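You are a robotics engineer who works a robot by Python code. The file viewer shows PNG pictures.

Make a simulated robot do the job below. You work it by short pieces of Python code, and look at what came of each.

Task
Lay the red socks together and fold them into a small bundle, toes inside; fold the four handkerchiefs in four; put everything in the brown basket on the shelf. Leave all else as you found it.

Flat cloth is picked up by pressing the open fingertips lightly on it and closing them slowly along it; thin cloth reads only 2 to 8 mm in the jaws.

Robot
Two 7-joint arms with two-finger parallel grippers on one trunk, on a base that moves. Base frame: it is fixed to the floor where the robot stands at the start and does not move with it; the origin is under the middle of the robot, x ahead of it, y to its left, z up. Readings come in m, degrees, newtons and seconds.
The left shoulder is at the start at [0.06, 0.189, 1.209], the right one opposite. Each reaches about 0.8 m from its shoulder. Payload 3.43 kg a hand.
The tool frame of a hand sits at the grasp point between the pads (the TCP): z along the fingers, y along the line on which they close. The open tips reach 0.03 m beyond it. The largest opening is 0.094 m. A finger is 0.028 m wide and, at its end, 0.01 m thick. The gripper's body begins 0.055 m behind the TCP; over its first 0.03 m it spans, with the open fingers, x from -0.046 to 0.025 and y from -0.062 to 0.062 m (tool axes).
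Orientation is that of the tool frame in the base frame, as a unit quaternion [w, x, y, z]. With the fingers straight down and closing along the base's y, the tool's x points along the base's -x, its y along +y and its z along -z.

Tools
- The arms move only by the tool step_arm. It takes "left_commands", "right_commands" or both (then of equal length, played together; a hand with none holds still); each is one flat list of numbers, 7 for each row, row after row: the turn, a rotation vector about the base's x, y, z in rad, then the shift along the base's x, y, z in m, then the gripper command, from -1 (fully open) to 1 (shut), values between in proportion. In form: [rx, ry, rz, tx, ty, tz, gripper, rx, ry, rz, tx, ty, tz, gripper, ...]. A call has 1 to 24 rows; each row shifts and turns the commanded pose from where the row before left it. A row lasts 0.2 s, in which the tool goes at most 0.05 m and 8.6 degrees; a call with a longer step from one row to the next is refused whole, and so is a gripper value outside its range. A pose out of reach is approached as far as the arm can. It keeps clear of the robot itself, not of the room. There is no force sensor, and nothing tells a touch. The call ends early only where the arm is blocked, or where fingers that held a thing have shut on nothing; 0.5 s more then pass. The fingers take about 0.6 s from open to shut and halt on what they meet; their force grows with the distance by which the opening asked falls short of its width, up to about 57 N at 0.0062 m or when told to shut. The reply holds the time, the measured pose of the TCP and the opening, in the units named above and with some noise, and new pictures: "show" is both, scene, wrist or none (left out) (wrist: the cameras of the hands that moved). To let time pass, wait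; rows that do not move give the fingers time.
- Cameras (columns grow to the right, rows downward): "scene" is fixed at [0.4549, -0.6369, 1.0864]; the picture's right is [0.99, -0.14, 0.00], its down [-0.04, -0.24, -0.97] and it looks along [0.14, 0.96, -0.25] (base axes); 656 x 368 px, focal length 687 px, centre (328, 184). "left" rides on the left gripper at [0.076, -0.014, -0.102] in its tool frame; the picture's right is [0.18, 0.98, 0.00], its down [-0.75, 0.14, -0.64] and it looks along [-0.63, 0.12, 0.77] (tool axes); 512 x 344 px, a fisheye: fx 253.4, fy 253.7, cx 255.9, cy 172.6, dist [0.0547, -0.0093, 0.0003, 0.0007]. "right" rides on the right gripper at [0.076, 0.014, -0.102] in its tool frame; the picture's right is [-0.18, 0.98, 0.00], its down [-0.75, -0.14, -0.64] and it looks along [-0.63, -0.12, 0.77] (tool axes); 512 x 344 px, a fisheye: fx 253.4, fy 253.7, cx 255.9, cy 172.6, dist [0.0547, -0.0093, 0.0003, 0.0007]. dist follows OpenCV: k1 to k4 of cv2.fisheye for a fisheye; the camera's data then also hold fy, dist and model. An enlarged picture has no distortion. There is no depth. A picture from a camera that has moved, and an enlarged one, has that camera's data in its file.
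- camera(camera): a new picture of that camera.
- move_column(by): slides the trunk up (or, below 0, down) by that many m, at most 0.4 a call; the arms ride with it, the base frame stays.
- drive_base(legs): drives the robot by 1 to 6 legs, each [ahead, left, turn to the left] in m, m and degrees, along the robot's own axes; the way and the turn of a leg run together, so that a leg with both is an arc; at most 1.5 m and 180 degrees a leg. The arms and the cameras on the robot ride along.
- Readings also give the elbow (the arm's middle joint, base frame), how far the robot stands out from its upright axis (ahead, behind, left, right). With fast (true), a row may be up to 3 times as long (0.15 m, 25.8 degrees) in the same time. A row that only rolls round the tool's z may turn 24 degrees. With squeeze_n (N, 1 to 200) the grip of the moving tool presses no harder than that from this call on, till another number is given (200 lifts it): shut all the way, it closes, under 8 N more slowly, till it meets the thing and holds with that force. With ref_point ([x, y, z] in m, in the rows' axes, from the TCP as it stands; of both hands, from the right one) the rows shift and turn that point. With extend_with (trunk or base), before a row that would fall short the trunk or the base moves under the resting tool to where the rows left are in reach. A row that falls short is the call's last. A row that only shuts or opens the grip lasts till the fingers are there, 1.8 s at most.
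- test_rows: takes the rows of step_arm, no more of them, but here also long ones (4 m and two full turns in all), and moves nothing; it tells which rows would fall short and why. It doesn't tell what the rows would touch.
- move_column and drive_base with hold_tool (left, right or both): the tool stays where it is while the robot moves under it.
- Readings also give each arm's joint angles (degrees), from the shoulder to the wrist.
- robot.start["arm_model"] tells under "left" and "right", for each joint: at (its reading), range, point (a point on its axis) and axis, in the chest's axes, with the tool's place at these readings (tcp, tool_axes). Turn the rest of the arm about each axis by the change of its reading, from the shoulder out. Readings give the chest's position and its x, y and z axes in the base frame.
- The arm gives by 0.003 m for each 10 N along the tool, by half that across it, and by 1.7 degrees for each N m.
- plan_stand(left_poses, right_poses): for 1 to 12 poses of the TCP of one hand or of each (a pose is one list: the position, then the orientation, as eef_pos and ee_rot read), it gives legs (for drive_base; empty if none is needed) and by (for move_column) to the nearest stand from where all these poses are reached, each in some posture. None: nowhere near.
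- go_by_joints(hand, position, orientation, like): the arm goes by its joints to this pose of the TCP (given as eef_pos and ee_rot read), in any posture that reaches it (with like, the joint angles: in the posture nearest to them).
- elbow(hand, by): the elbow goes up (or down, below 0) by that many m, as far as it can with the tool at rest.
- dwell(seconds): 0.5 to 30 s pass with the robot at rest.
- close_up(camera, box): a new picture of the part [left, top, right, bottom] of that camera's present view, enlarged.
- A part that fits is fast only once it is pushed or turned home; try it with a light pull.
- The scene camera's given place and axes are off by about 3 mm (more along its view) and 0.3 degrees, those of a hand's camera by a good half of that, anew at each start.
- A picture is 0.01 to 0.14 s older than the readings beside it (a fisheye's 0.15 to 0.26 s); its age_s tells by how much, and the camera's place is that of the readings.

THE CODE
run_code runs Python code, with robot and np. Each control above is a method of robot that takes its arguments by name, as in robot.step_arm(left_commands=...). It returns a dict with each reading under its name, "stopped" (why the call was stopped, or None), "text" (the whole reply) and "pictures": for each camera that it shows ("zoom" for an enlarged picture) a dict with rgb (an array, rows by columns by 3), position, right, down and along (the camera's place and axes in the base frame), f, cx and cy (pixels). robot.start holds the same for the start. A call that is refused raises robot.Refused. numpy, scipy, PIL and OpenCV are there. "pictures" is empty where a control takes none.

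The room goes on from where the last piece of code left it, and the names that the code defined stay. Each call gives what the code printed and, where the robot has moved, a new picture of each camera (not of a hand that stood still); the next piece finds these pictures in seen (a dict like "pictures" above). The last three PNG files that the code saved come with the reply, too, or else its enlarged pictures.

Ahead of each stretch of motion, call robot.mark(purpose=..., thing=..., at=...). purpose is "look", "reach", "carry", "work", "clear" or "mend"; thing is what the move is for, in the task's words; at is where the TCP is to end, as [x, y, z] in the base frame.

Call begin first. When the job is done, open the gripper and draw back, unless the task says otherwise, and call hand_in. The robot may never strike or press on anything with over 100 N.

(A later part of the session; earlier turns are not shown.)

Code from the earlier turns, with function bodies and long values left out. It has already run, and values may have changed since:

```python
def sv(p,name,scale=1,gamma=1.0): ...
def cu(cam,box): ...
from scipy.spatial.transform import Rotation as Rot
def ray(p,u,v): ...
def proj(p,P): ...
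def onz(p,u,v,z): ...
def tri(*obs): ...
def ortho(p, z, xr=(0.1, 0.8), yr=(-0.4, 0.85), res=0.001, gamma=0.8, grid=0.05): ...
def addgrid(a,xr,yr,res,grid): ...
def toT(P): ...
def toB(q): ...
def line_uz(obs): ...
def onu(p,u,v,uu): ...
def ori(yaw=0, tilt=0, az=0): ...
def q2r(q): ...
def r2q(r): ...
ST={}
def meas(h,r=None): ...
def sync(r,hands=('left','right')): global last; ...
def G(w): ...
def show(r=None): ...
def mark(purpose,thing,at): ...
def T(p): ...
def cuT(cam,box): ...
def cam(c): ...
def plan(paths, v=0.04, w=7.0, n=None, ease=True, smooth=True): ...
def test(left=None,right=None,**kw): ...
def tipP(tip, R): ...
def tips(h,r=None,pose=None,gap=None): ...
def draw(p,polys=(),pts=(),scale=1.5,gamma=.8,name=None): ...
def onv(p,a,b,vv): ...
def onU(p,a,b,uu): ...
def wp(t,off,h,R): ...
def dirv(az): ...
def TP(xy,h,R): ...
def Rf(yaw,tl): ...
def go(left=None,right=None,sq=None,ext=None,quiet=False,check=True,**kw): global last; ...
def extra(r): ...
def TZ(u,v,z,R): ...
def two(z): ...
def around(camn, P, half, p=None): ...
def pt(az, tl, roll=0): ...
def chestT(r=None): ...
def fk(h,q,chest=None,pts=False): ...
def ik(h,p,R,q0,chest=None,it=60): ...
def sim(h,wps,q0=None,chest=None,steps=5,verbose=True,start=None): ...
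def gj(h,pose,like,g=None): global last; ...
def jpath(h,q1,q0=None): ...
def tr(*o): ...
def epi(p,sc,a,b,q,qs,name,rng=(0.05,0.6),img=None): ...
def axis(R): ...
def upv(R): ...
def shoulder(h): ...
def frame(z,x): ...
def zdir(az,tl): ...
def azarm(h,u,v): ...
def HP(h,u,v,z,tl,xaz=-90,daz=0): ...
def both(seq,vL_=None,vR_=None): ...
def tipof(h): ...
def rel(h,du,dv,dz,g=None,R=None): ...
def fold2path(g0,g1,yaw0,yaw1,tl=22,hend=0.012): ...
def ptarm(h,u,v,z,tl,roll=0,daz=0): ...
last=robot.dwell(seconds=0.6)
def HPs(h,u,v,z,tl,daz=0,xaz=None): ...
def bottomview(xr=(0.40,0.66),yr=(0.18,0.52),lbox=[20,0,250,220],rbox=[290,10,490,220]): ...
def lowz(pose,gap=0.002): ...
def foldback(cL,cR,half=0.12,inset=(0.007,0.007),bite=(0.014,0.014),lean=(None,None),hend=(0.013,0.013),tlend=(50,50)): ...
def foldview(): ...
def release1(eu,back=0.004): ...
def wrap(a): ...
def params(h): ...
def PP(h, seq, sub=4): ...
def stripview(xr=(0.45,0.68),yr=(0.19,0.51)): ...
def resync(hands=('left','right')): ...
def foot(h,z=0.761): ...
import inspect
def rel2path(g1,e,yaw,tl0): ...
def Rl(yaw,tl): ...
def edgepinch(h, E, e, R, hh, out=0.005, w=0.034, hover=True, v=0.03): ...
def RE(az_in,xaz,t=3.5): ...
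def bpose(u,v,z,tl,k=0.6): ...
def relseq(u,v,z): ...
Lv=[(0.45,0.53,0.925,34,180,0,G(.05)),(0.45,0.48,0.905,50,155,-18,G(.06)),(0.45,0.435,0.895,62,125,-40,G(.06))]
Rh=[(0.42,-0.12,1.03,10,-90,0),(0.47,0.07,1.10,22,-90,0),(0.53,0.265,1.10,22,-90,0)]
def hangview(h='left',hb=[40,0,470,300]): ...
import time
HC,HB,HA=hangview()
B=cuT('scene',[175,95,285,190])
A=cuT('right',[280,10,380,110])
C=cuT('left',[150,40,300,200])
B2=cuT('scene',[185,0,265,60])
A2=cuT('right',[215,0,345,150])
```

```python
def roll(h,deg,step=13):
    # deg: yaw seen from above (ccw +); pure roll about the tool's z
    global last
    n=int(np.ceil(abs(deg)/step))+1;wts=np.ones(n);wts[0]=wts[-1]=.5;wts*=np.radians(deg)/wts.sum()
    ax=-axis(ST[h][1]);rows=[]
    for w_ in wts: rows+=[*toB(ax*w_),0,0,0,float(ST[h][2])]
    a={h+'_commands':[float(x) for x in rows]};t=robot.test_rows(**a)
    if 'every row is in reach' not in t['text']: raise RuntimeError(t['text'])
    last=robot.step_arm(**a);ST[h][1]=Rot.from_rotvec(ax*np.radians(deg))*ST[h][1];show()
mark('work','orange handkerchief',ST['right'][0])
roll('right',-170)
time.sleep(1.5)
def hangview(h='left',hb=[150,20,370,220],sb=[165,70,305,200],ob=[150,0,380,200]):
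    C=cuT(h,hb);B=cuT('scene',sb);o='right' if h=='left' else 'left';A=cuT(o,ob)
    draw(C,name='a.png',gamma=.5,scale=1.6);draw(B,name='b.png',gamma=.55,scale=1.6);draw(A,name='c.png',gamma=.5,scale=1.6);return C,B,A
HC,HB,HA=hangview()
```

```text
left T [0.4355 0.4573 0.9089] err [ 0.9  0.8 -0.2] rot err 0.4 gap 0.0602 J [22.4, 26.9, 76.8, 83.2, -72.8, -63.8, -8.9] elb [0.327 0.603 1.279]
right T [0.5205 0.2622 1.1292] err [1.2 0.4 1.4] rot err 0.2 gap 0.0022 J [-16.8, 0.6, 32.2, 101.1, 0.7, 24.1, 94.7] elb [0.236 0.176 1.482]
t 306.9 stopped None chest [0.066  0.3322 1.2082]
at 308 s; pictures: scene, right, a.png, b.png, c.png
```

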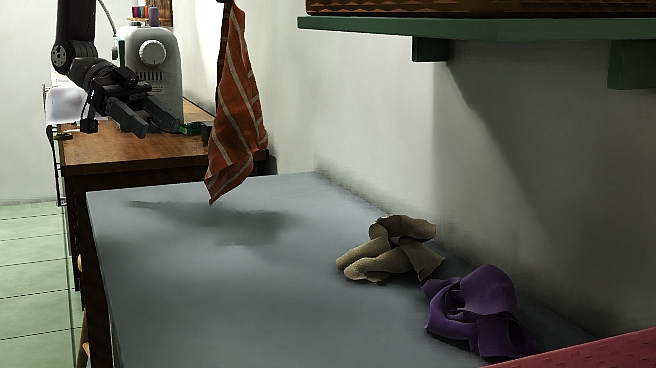

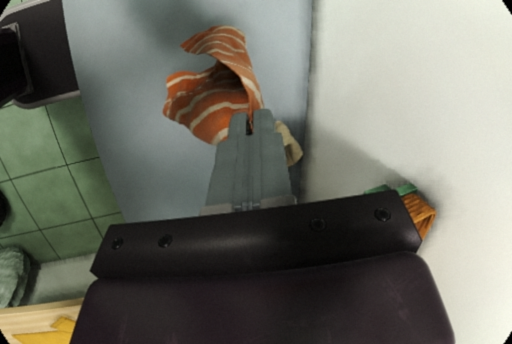

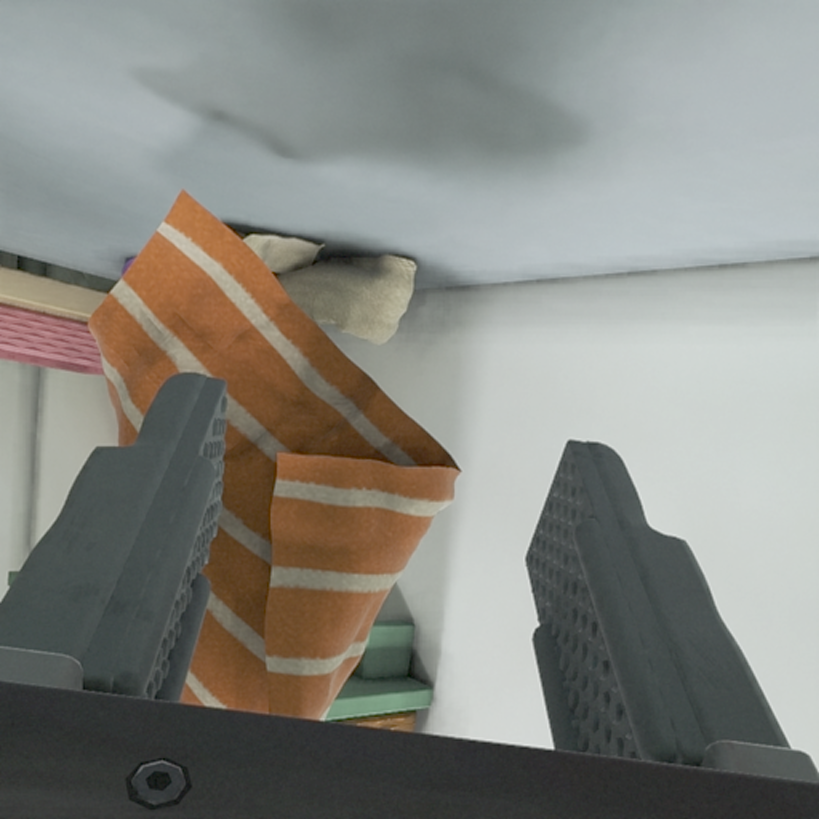

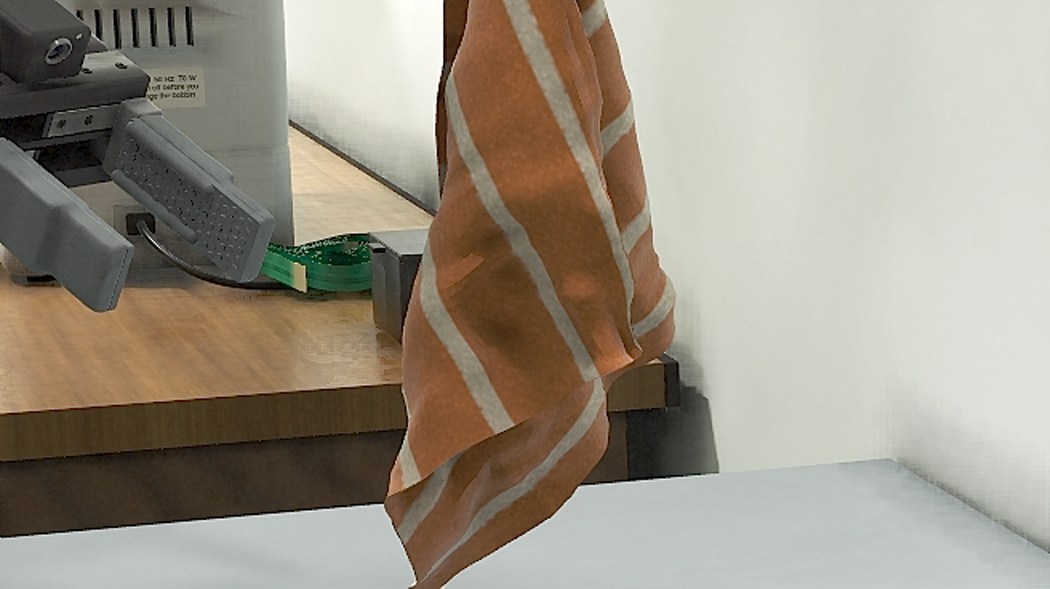

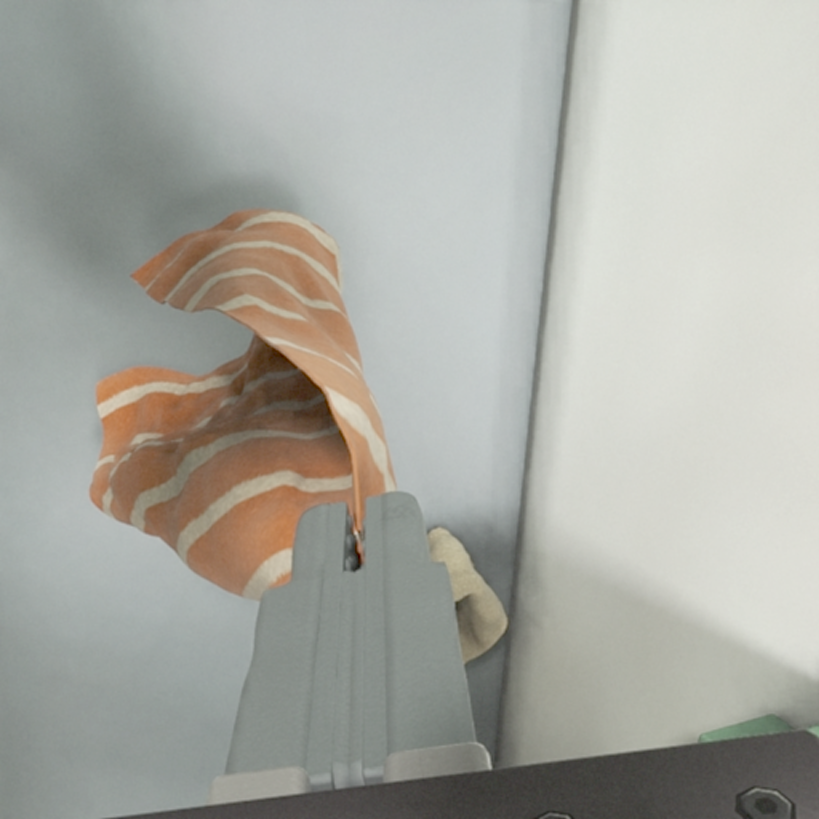

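```python
time.sleep(1)
HC,HB,HA=hangview(hb=[170,60,330,200],ob=[150,10,290,150])
```

```text
at 310 s; pictures: a.png, b.png, c.png
```

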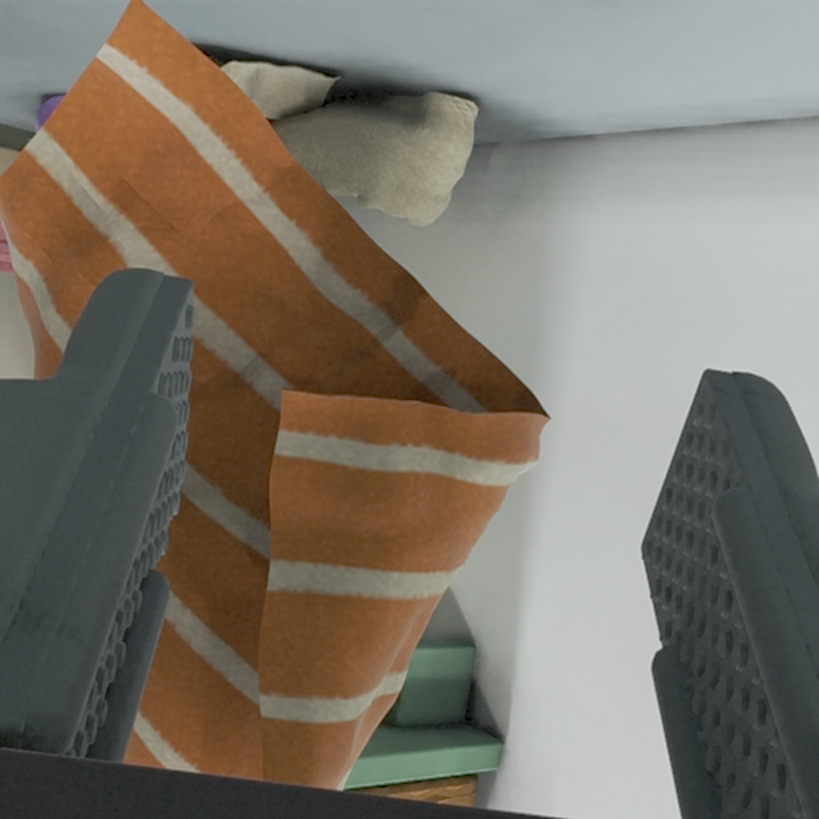

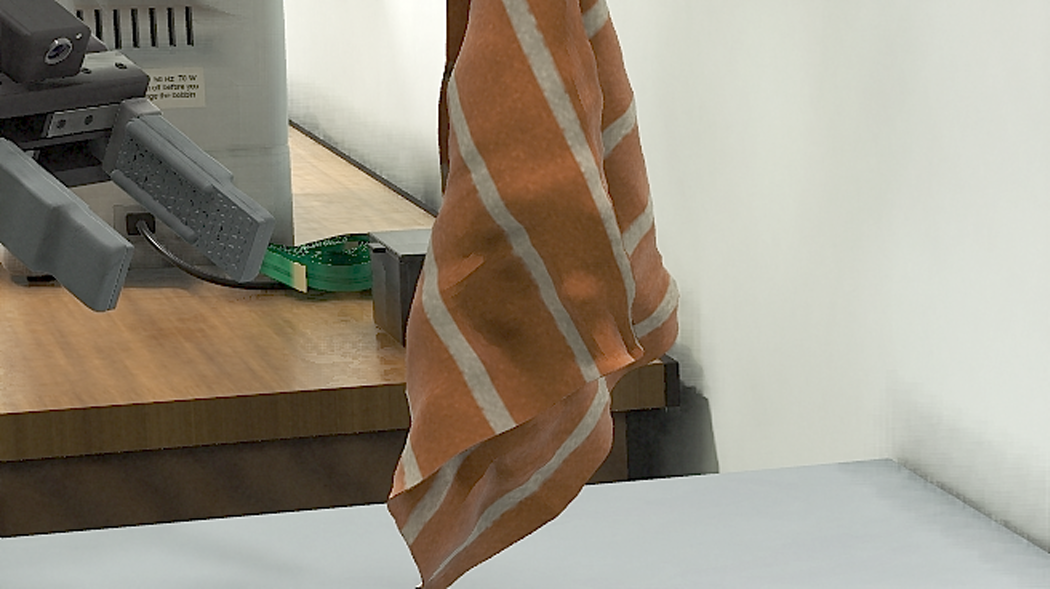

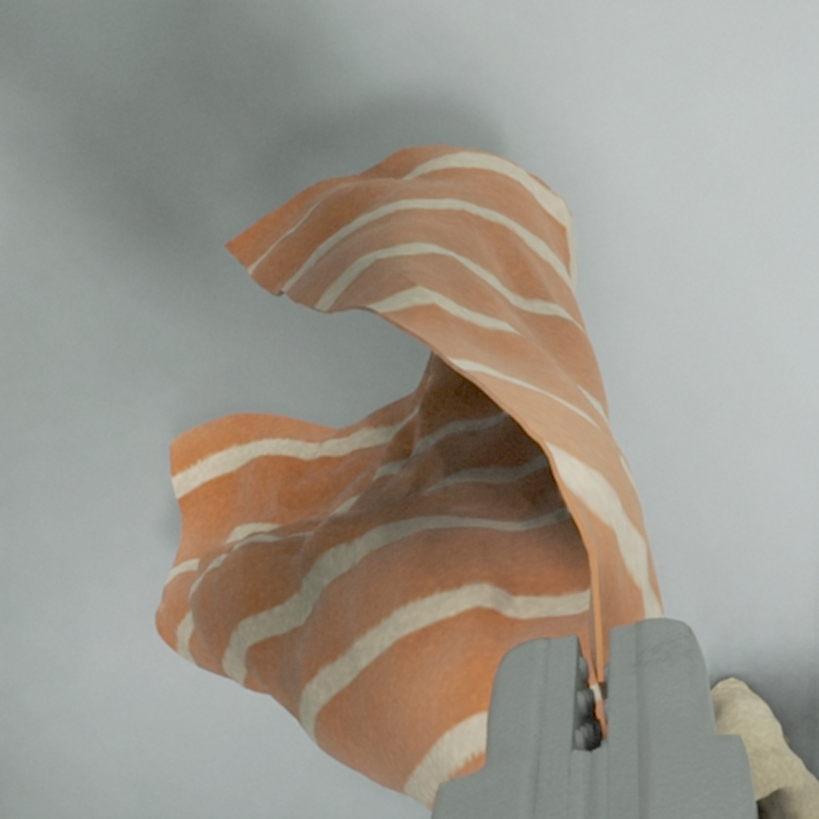

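```python
K0,e0=tr((HC,1.6,282,390),(HA,1.6,225,246));print(K0,e0)
K1,e1=tr((HC,1.6,278,443),(HA,1.6,250,272));print('stripe1',K1,e1)
K2,e2=tr((HC,1.6,269,575),(HA,1.6,284,291));print('stripe2',K2,e2)
# bottom edge: intersect rays of the right camera with the plane through the left camera and the edge
def onplane(p,x,y,P0,n):
    d=ray(p,x,y);o=np.array(p['position']);return o+d*((P0-o)@n)/(d@n)
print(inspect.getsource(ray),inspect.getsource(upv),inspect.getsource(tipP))
o=np.array(HC['position']);n=np.cross(ray(HC,282/1.6,390/1.6),ray(HC,440/1.6,405/1.6))
for q in((270,213),(320,182),(370,168),(410,150),(470,148)):
    P=onplane(HA,q[0]/1.6,q[1]/1.6,o,n);d=P-K0;print(q,P.round(4),np.degrees(np.arctan2(d[1],d[0])).round(),np.linalg.norm(d).round(3))
```

```text
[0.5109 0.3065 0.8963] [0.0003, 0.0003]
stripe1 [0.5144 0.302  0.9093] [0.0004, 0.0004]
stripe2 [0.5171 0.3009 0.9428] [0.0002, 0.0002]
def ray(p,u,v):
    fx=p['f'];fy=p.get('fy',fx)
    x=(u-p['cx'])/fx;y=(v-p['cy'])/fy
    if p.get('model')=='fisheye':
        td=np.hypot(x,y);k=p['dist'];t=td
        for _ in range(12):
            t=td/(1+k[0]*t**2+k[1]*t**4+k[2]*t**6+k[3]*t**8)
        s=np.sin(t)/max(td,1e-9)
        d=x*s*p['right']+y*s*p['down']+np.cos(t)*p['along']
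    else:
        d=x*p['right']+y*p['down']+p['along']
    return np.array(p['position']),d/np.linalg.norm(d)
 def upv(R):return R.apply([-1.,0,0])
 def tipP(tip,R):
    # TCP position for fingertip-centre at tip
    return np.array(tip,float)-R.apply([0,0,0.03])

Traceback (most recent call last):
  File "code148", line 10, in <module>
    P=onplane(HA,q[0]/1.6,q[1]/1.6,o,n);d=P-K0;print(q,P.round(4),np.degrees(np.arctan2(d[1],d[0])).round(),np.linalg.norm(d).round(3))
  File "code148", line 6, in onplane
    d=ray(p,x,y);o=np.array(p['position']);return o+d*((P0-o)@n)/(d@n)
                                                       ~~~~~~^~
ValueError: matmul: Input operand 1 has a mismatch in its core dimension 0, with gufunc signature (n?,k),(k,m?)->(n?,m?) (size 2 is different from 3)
at 310 s; pictures: none, as the robot has not moved
```

```python
def edgedir(P1,s1,a,b,P2,s2,qs,K0):
    # edge seen as segment a-b in picture P1; points qs on it in picture P2
    o,d1=ray(P1,a[0]/s1,a[1]/s1);n=np.cross(d1,ray(P1,b[0]/s1,b[1]/s1)[1])
    for q in qs:
        o2,d=ray(P2,q[0]/s2,q[1]/s2);P=o2+d*((o-o2)@n)/(d@n);d=P-K0
        print(q,P.round(4),'az',np.degrees(np.arctan2(d[1],d[0])).round(),'el',np.degrees(np.arcsin(d[2]/np.linalg.norm(d))).round(),'len',np.linalg.norm(d).round(3))
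edgedir(HC,1.6,(282,390),(440,405),HA,1.6,((270,213),(320,182),(370,168),(410,150),(470,148)),K0)
```

```text
(270, 213) [0.5221 0.3127 0.8957] az 29.0 el -3.0 len 0.013
(320, 182) [0.5348 0.3187 0.8951] az 27.0 el -3.0 len 0.027
(370, 168) [0.5471 0.3213 0.8946] az 22.0 el -2.0 len 0.039
(410, 150) [0.5572 0.3248 0.8942] az 22.0 el -2.0 len 0.05
(470, 148) [0.5722 0.3251 0.8937] az 17.0 el -2.0 len 0.064
at 310 s; pictures: none, as the robot has not moved
```

```python
def yawed(h,deg,dp=(0,0,0)):
    R=Rot.from_rotvec([0,0,np.radians(deg)])*ST[h][1];return (tipP(tipof(h)+dp,R),R)
Rw=[yawed('right',a) for a in(-15,-30,-45)]
Lw=[TZ(0.447,0.40,0.898,pt(-44,64))+(G(.055),),TZ(0.452,0.365,0.902,pt(-32,66))+(G(.05),),TZ(0.47,0.338,0.905,pt(-21,68))+(G(.045),)]
sim('left',Lw);sim('right',Rw)
mark('reach','orange handkerchief',[0.53,0.31,0.91])
go(left=Lw,right=Rw,w=5)
time.sleep(2)
HC,HB,HA=hangview(hb=[170,50,340,210],ob=[150,10,290,150])
```

```text
left [0.428 0.419 0.911] q [  9.  24.  84.  86. -48. -73. -12.] err 0.0000 wrist [0.295 0.547 1.001] elb [0.327 0.552 1.272]
left [0.429 0.38  0.914] q [-16.  23.  88.  86. -15. -83.  -5.] err 0.0000 wrist [0.27  0.479 0.998] elb [0.315 0.466 1.266]
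left [0.444 0.348 0.916] q [-36.  25.  86.  83.  14. -81.   3.] err 0.0000 wrist [0.267 0.416 0.993] elb [0.289 0.4   1.264]
right [0.519 0.265 1.128] q [-21.   1.  33.  99. -16.  26. 127.] err 0.0000 wrist [0.442 0.262 1.318] elb [0.236 0.185 1.479]
right [0.519 0.268 1.128] q [-24.   2.  35.  95. -25.  32. 152.] err 0.0000 wrist [0.444 0.285 1.318] elb [0.24  0.194 1.474]
right [0.52  0.27  1.128] q [-27.   4.  36.  91. -28.  40. 171.] err 0.0002 wrist [0.452 0.306 1.318] elb [0.248 0.205 1.467]
left T [0.4448 0.3477 0.9163] err [ 0.8 -0.2  0.1] rot err 0.3 gap 0.0457 J [-36.7, 27.4, 81.5, 86.1, 15.1, -82.6, 4.1] elb [0.295 0.393 1.264]
right T [0.5212 0.2707 1.1288] err [1.1 0.4 1. ] rot err 0.2 gap 0.0022 J [-26.8, 3.7, 35.4, 90.7, -28.1, 40.6, 170.4] elb [0.247 0.204 1.467]
t 312.4 stopped None chest [0.0659 0.3316 1.2063]
at 314 s; pictures: scene, right, left, a.png, b.png, c.png
```

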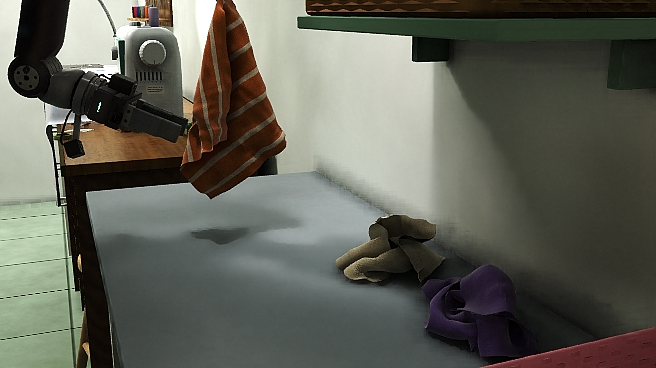

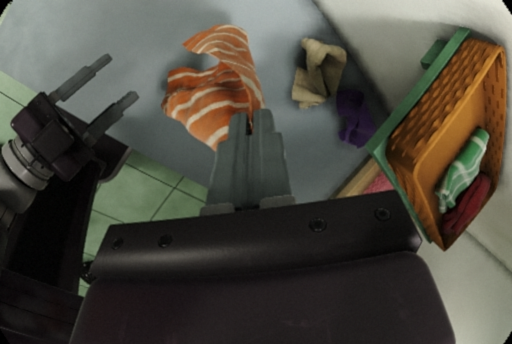

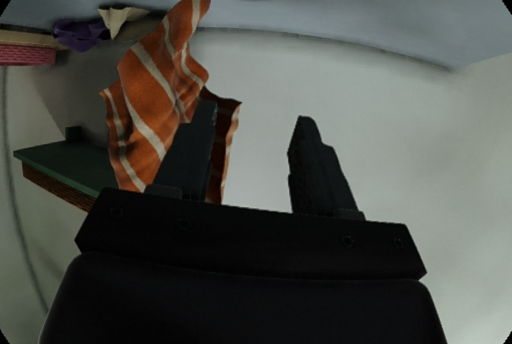

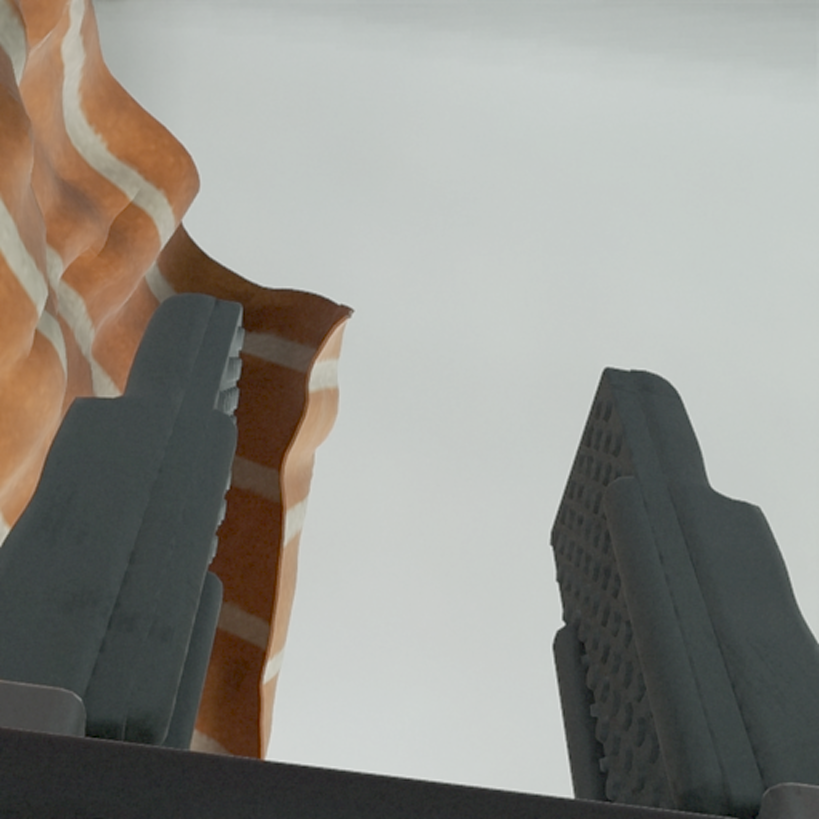

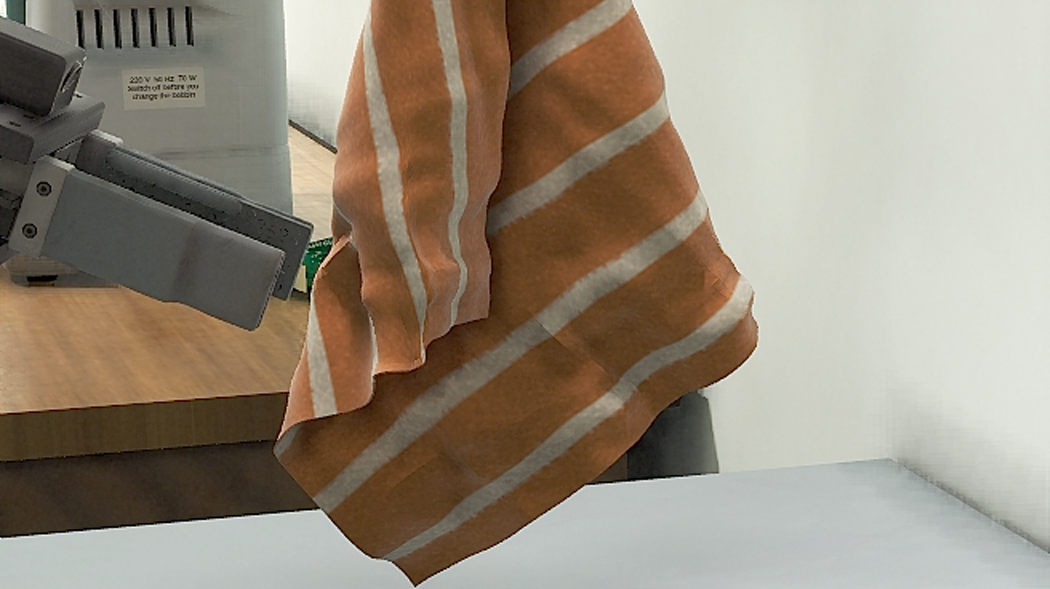

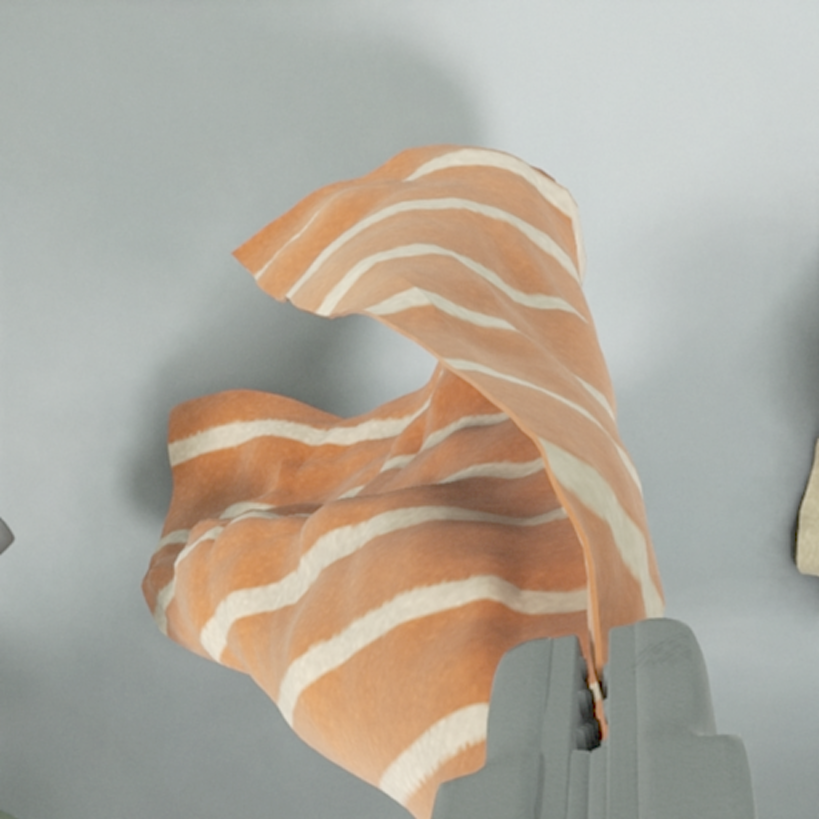

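```python
K0,e0=tr((HC,1.6,352,313),(HA,1.6,233,254));print(K0,e0)
Rm=pt(-21,77);tip=K0+0.009*upv(Rm)
go(left=[(tipP(tip-0.025*axis(Rm),Rm),Rm,G(.03)),(tipP(tip+0.02*axis(Rm),Rm),Rm,G(.026))],v=[0.025,0.014])
C=cuT('left',[195,60,325,190]);A=cuT('right',[140,10,260,130]);sv(np.hstack([draw(C,gamma=.5,scale=1.3),draw(A,gamma=.55,scale=1.3)]),'a.png')
```

```text
[0.5439 0.3038 0.8953] [0.0021, 0.0021]
left T [0.5373 0.3071 0.9059] err [ 0.6  0.5 -0.4] rot err 0.4 gap 0.0267 J [-32.3, 43.0, 72.5, 65.7, 11.8, -78.5, 0.2] elb [0.325 0.394 1.223]
right T [0.5209 0.2704 1.129 ] err [0.9 0.1 1.2] rot err 0.1 gap 0.0022 J [-26.8, 3.6, 35.4, 90.9, -28.1, 40.5, 170.5] elb [0.246 0.203 1.467]
t 315.9 stopped None chest [0.0661 0.3313 1.2063]
at 316 s; pictures: scene, left, a.png
```

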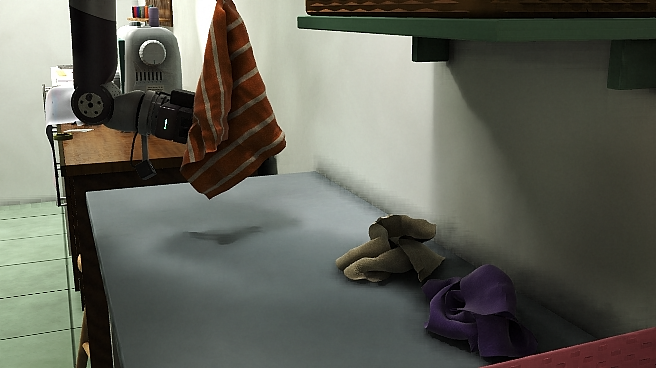

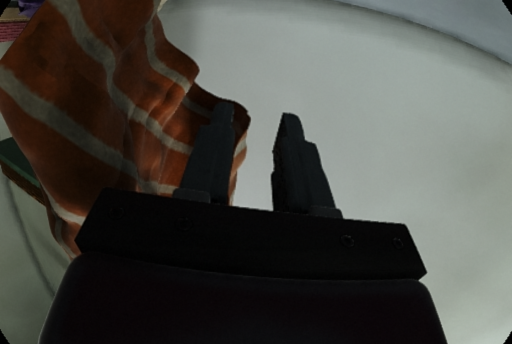

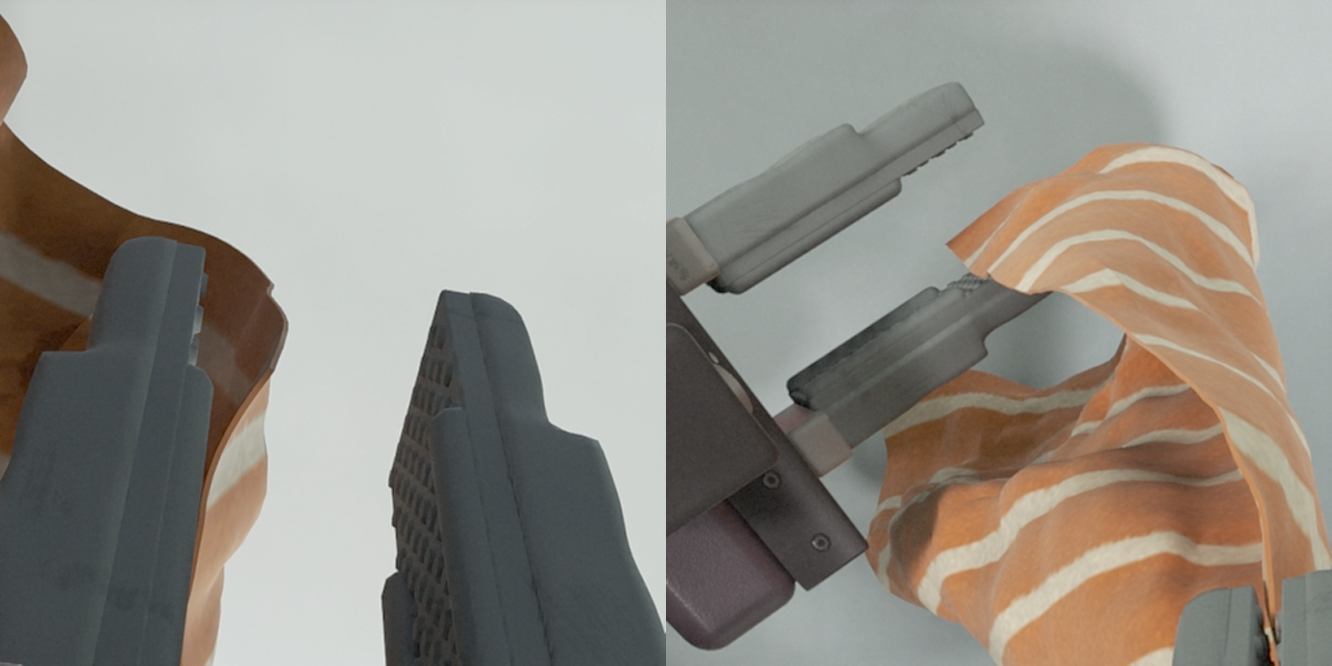

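```python
def intool(h,P):
    p,R=meas(h,last);return (R.inv().apply(P-p)-[0,0,0.03]).round(4)
K,e_=tr((C,1.3,287,322),(A,1.3,946-666,244));print(K,e_,intool('left',K))
K,e_=tr((C,1.3,270,285),(A,1.3,946-666,244));print(K,e_,intool('left',K))
# right-camera offset: locate a left finger feature
print(proj(A,tips('left')[0])*1.3+[666,0],proj(A,tips('left')[1])*1.3+[666,0])
```

```text
[0.5439 0.3017 0.8882] [0.0021, 0.0021] [ 0.0155 -0.0027 -0.0182]
[0.5435 0.3003 0.8846] [0.0031, 0.0031] [ 0.019  -0.0042 -0.0173]
[[1066.8722  253.9493]
 [1028.3987  256.4147]
 [1047.583   292.2257]
 [1086.6195  292.4339]] [[1009.5519  142.241 ]
 [ 973.0417  153.0808]
 [ 950.5975  111.1845]
 [ 986.1672   96.668 ]]
at 316 s; pictures: none, as the robot has not moved
```

```python
p0=ST['left'][0]+Rm.apply([0.005,-0.002,0.001])
go(left=[(p0,Rm,G(.018)),(p0,Rm,1)],n=[1,1],ease=False)
C=cuT('left',[195,60,325,190]);A=cuT('right',[140,10,260,130]);sv(np.hstack([draw(C,gamma=.5,scale=1.3),draw(A,gamma=.55,scale=1.3)]),'a.png')
print(params('left'),params('right'))
```

```text
left T [0.537  0.3051 0.901 ] err [ 1.2  0.4 -0.2] rot err 0.5 gap 0.0015 J [-32.8, 44.3, 72.2, 64.7, 12.2, -78.4, 0.3] elb [0.324 0.391 1.218]
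right T [0.5209 0.2704 1.129 ] err [0.9 0.1 1.2] rot err 0.2 gap 0.0022 J [-26.8, 3.6, 35.4, 90.9, -28.1, 40.5, 170.5] elb [0.246 0.203 1.467]
t 316.8 stopped None chest [0.0661 0.3312 1.2063]
[np.float64(0.5631260129395452), np.float64(0.29427753510810906), np.float64(0.8944735081179198), np.float64(77.0), np.float64(159.0), np.float64(6.20416384581722), 1.0] [np.float64(0.5299999999999999), np.float64(0.265), np.float64(1.1), np.float64(21.99999999999998), np.float64(55.71987339285032), np.float64(-44.86783887087822), 1.0]
at 317 s; pictures: scene, left, a.png
```

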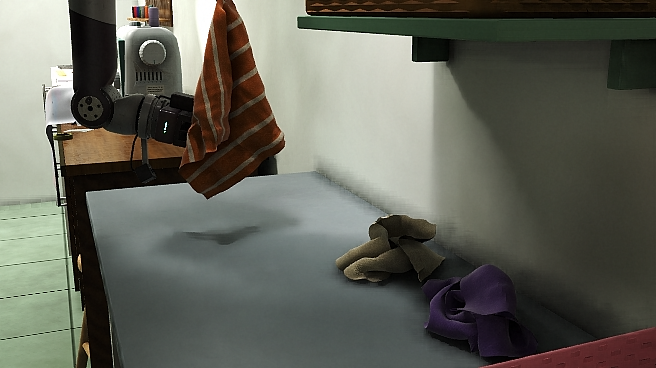

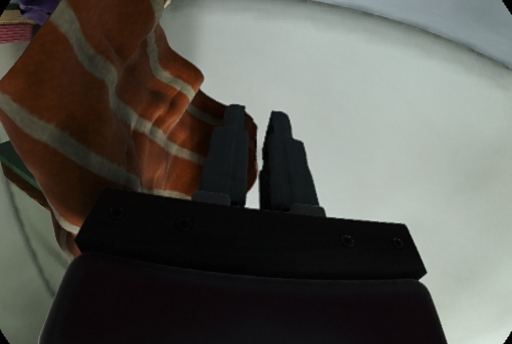

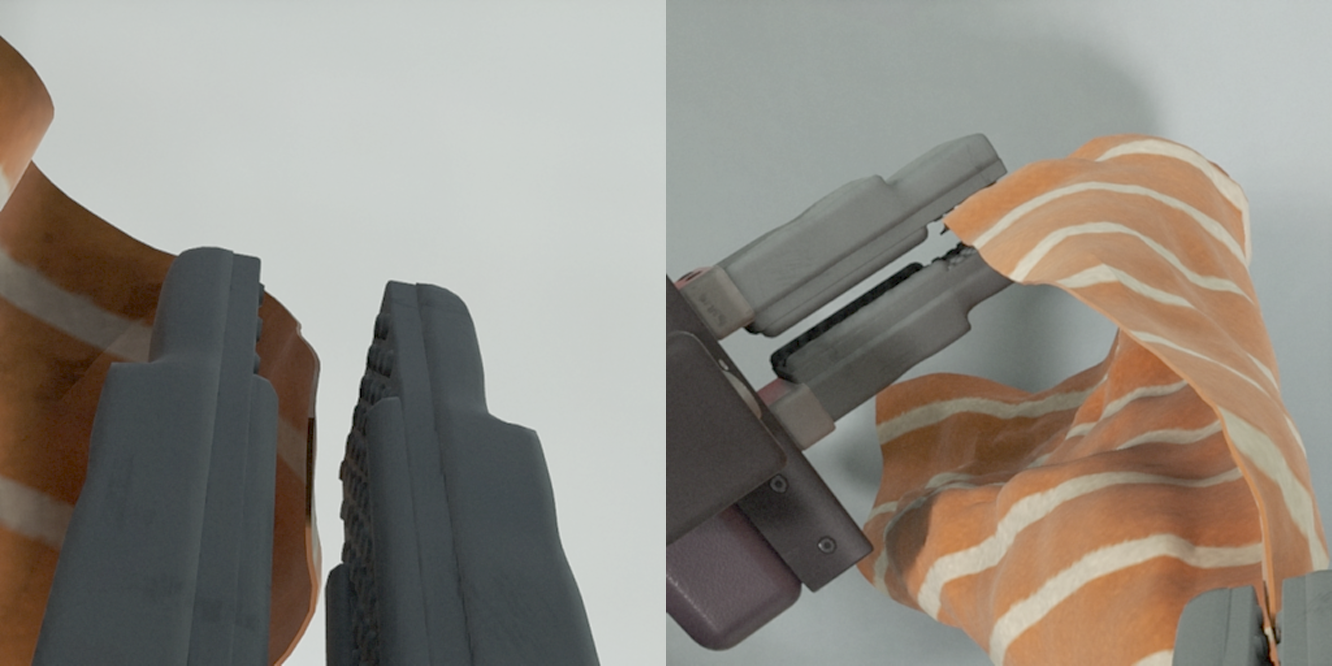

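```python
Ls=[(0.52,0.35,0.92,58,120,-18),(0.465,0.41,0.98,40,96,-10),(0.44,0.445,1.02,30,90,0)]
Rs=[(0.50,0.25,1.075,22,72,-12),(0.46,0.242,1.045,25,86,0),(0.44,0.242,1.02,32,90,0)]
Lw=PP('left',Ls);Rw=PP('right',Rs)
print([round(float(np.linalg.norm(a[0]+.03*axis(a[1])-b[0]-.03*axis(b[1]))),3) for a,b in zip(Lw,Rw)])
mark('work','orange handkerchief',Lw[-1][0])
go(left=Lw,right=Rw,v=0.03)
time.sleep(1)
A=cuT('right',[110,0,330,220]);C=cuT('left',[110,0,330,220]);sv(np.hstack([draw(C,gamma=.5,scale=1.3),draw(A,gamma=.5,scale=1.3)]),'a.png')
B=cuT('scene',[100,20,240,230]);draw(B,name='b.png',gamma=.55,scale=1.6)
```

```text
[0.204, 0.197, 0.191, 0.186, 0.181, 0.177, 0.177, 0.18, 0.185, 0.191, 0.197, 0.203]
left T [0.4258 0.4491 1.046 ] err [0.4 0.6 0. ] rot err 0.3 gap 0.0015 J [-13.1, -8.6, 45.6, 127.5, -0.8, -14.7, -77.7] elb [0.222 0.498 1.475]
right T [0.425  0.2377 1.0469] err [0.2 0.5 1.5] rot err 0.2 gap 0.0022 J [-17.9, -18.2, 58.3, 119.3, 1.6, -11.4, 103.6] elb [0.199 0.167 1.462]
t 320.7 stopped None chest [0.065  0.3317 1.2122]
at 322 s; pictures: scene, right, left, a.png, b.png
```

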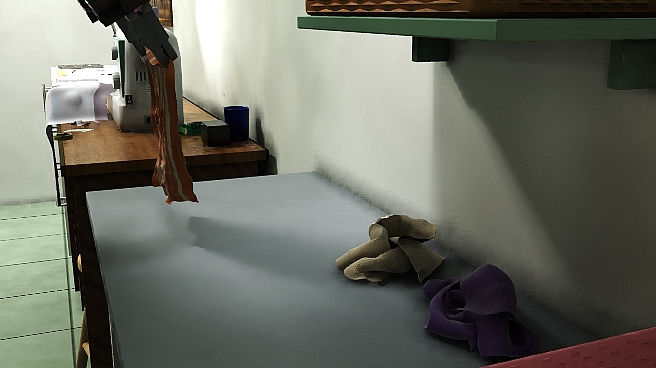

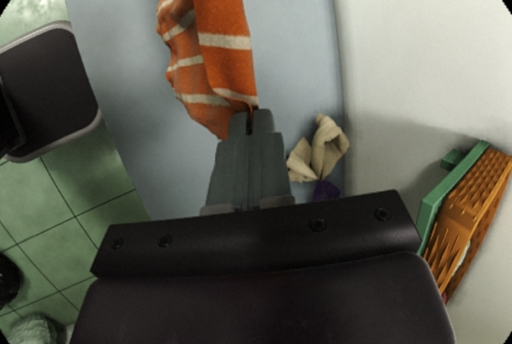

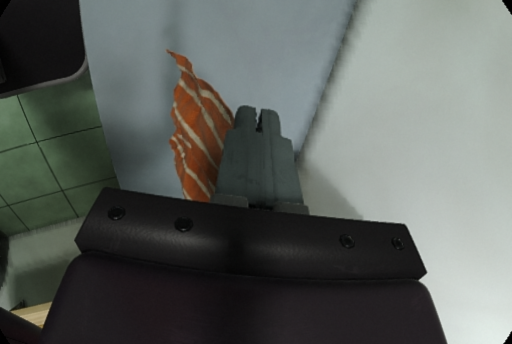

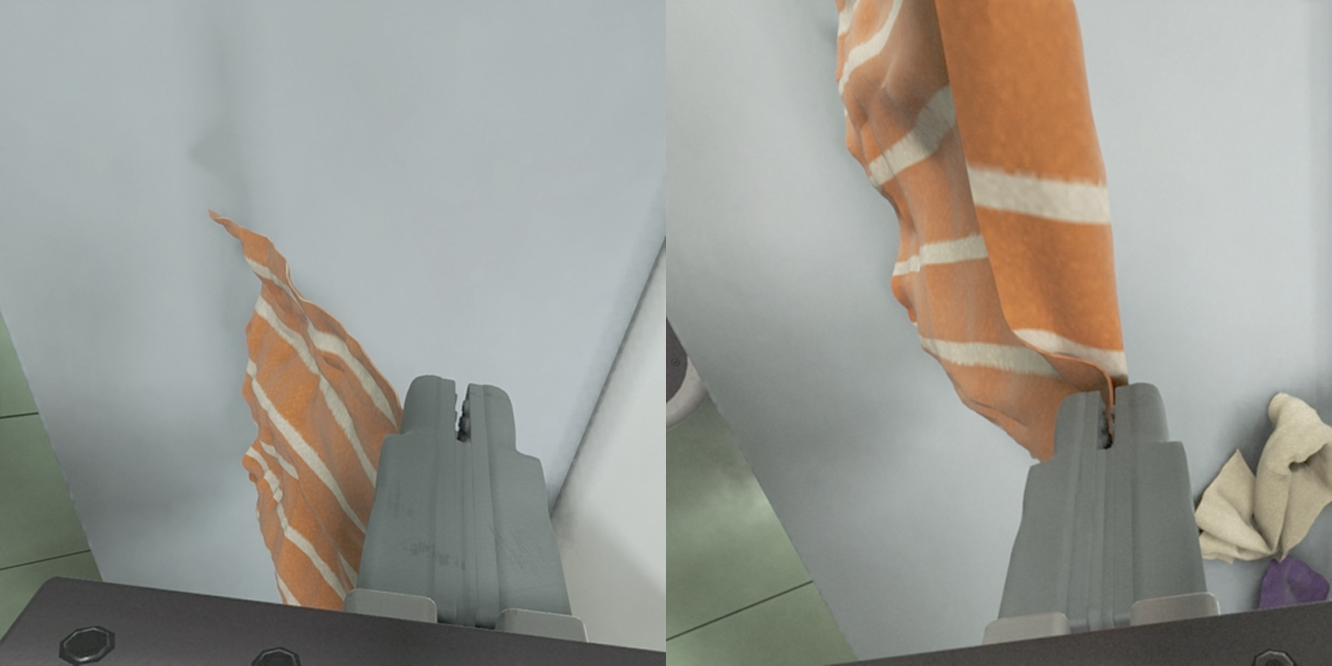

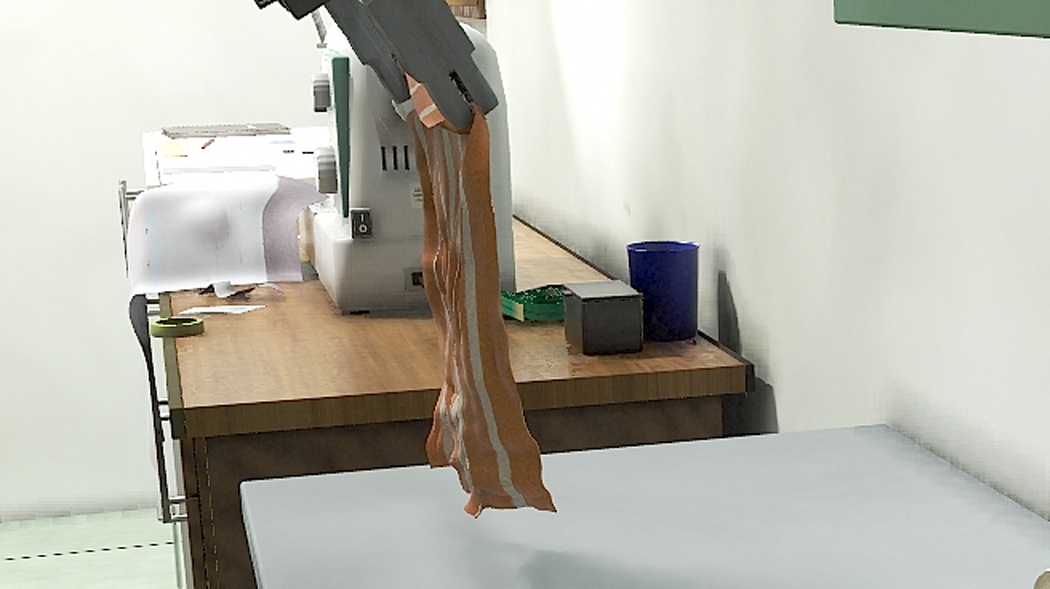

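```python
go(left=PP('left',[(0.44,0.456,1.02,30,90,0)]),right=PP('right',[(0.44,0.234,1.024,48,90,35)]),v=0.01,w=5)
time.sleep(1)
A=cuT('right',[110,0,330,220]);C=cuT('left',[110,0,330,220]);sv(np.hstack([draw(C,gamma=.5,scale=1.3),draw(A,gamma=.5,scale=1.3)]),'a.png')
B=cuT('scene',[100,20,240,230]);draw(B,name='b.png',gamma=.55,scale=1.6)
```

```text
left T [0.4265 0.458  1.0464] err [ 1.2 -1.   0.4] rot err 0.7 gap 0.0015 J [-11.2, -9.0, 45.9, 127.8, -1.9, -15.3, -78.7] elb [0.221 0.501 1.475]
right T [0.4261 0.2184 1.0455] err [0.1 1.8 1.4] rot err 0.5 gap 0.0022 J [11.8, 1.6, 48.0, 124.4, -68.6, -45.9, 137.6] elb [0.268 0.112 1.448]
t 323.8 stopped None chest [0.0654 0.3313 1.2122]
at 324 s; pictures: scene, right, left, a.png, b.png
```

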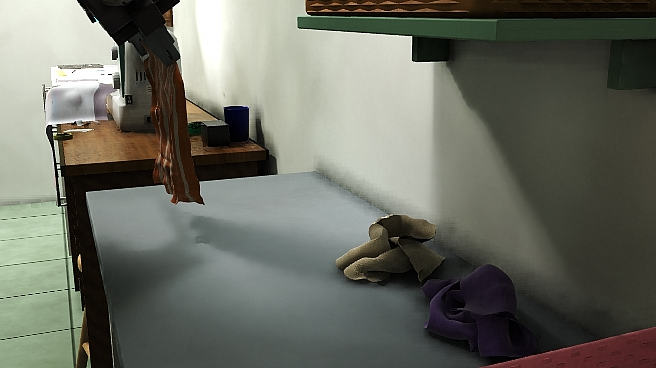

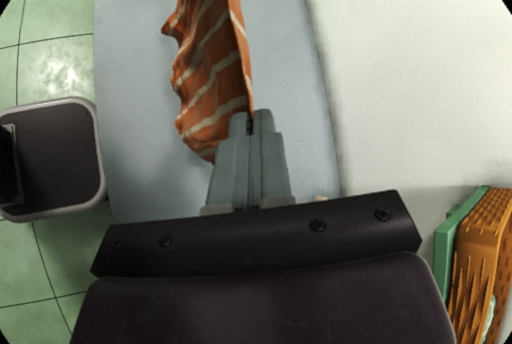

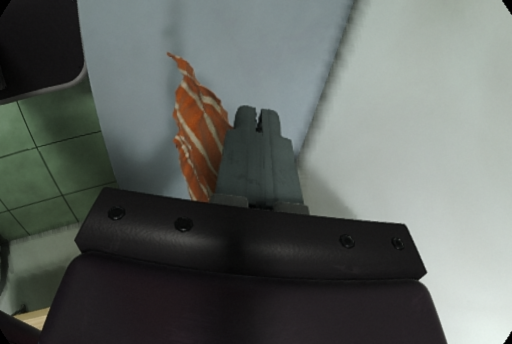

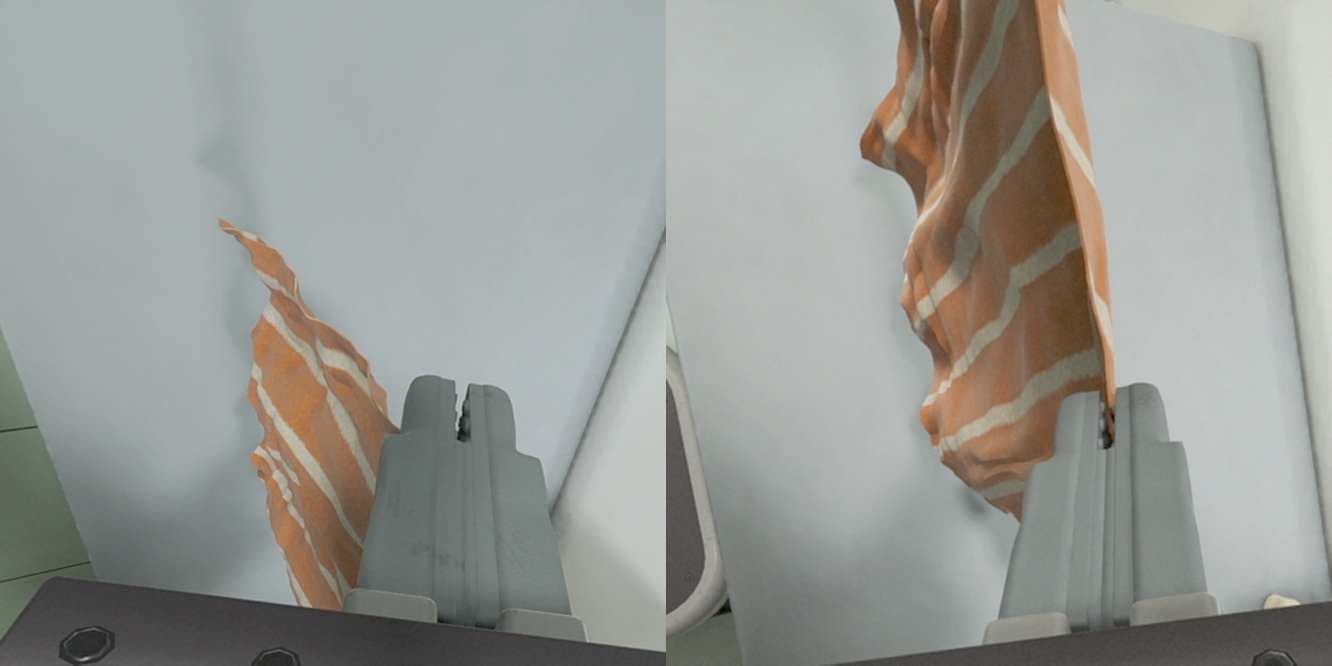

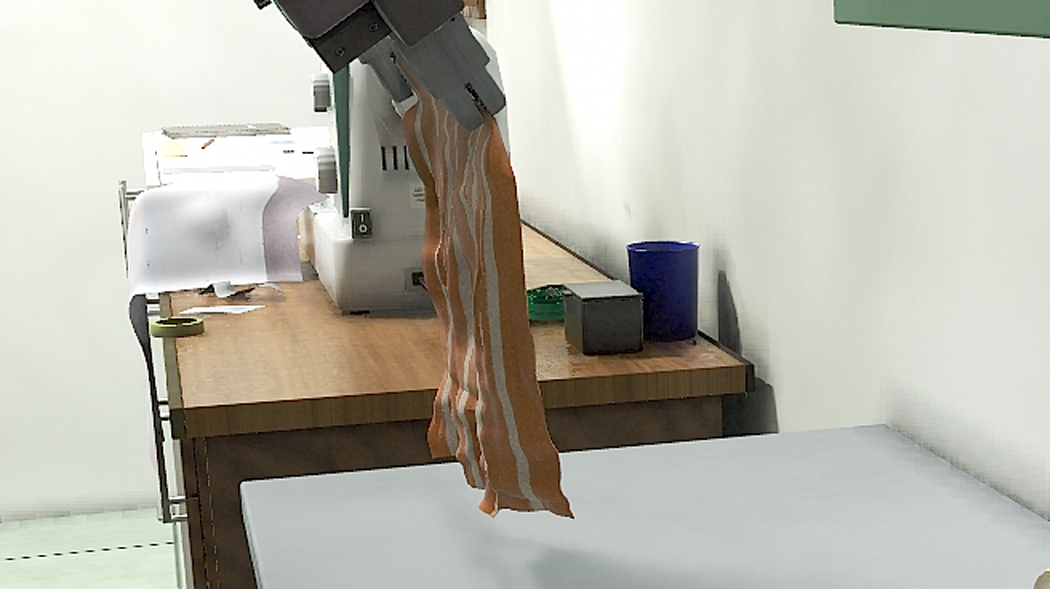

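```python
for q in((573,517),(530,510),(495,515),(478,512),(432,458)):
    print(q,[onv(B,q[0]/1.6,q[1]/1.6,v).round(3) for v in(0.21,0.24,0.28,0.45)])
print(tr((B,1.6,478,512),(A,1.3,922-666,425)),tr((B,1.6,530,510),(A,1.3,990-666,497)))
sv(ortho(A,.80,(0.38,0.50),(0.2,0.40),0.0003,gamma=.6,grid=.02),'a.png')
```

```text
(573, 517) [array([0.476, 0.21 , 0.82 ]), array([0.482, 0.24 , 0.811]), array([0.49, 0.28, 0.8 ]), array([0.522, 0.45 , 0.752])]
(530, 510) [array([0.455, 0.21 , 0.826]), array([0.46 , 0.24 , 0.818]), array([0.467, 0.28 , 0.806]), array([0.495, 0.45 , 0.759])]
(495, 515) [array([0.438, 0.21 , 0.825]), array([0.442, 0.24 , 0.817]), array([0.448, 0.28 , 0.806]), array([0.473, 0.45 , 0.758])]
(478, 512) [array([0.429, 0.21 , 0.827]), array([0.434, 0.24 , 0.819]), array([0.439, 0.28 , 0.808]), array([0.463, 0.45 , 0.761])]
(432, 458) [array([0.409, 0.21 , 0.857]), array([0.412, 0.24 , 0.85 ]), array([0.417, 0.28 , 0.84 ]), array([0.437, 0.45 , 0.798])]
(array([0.4383, 0.279 , 0.8082]), [0.0007, 0.0007]) (array([0.4621, 0.234 , 0.82  ]), [0.0033, 0.0033])
at 324 s; pictures: a.png
```

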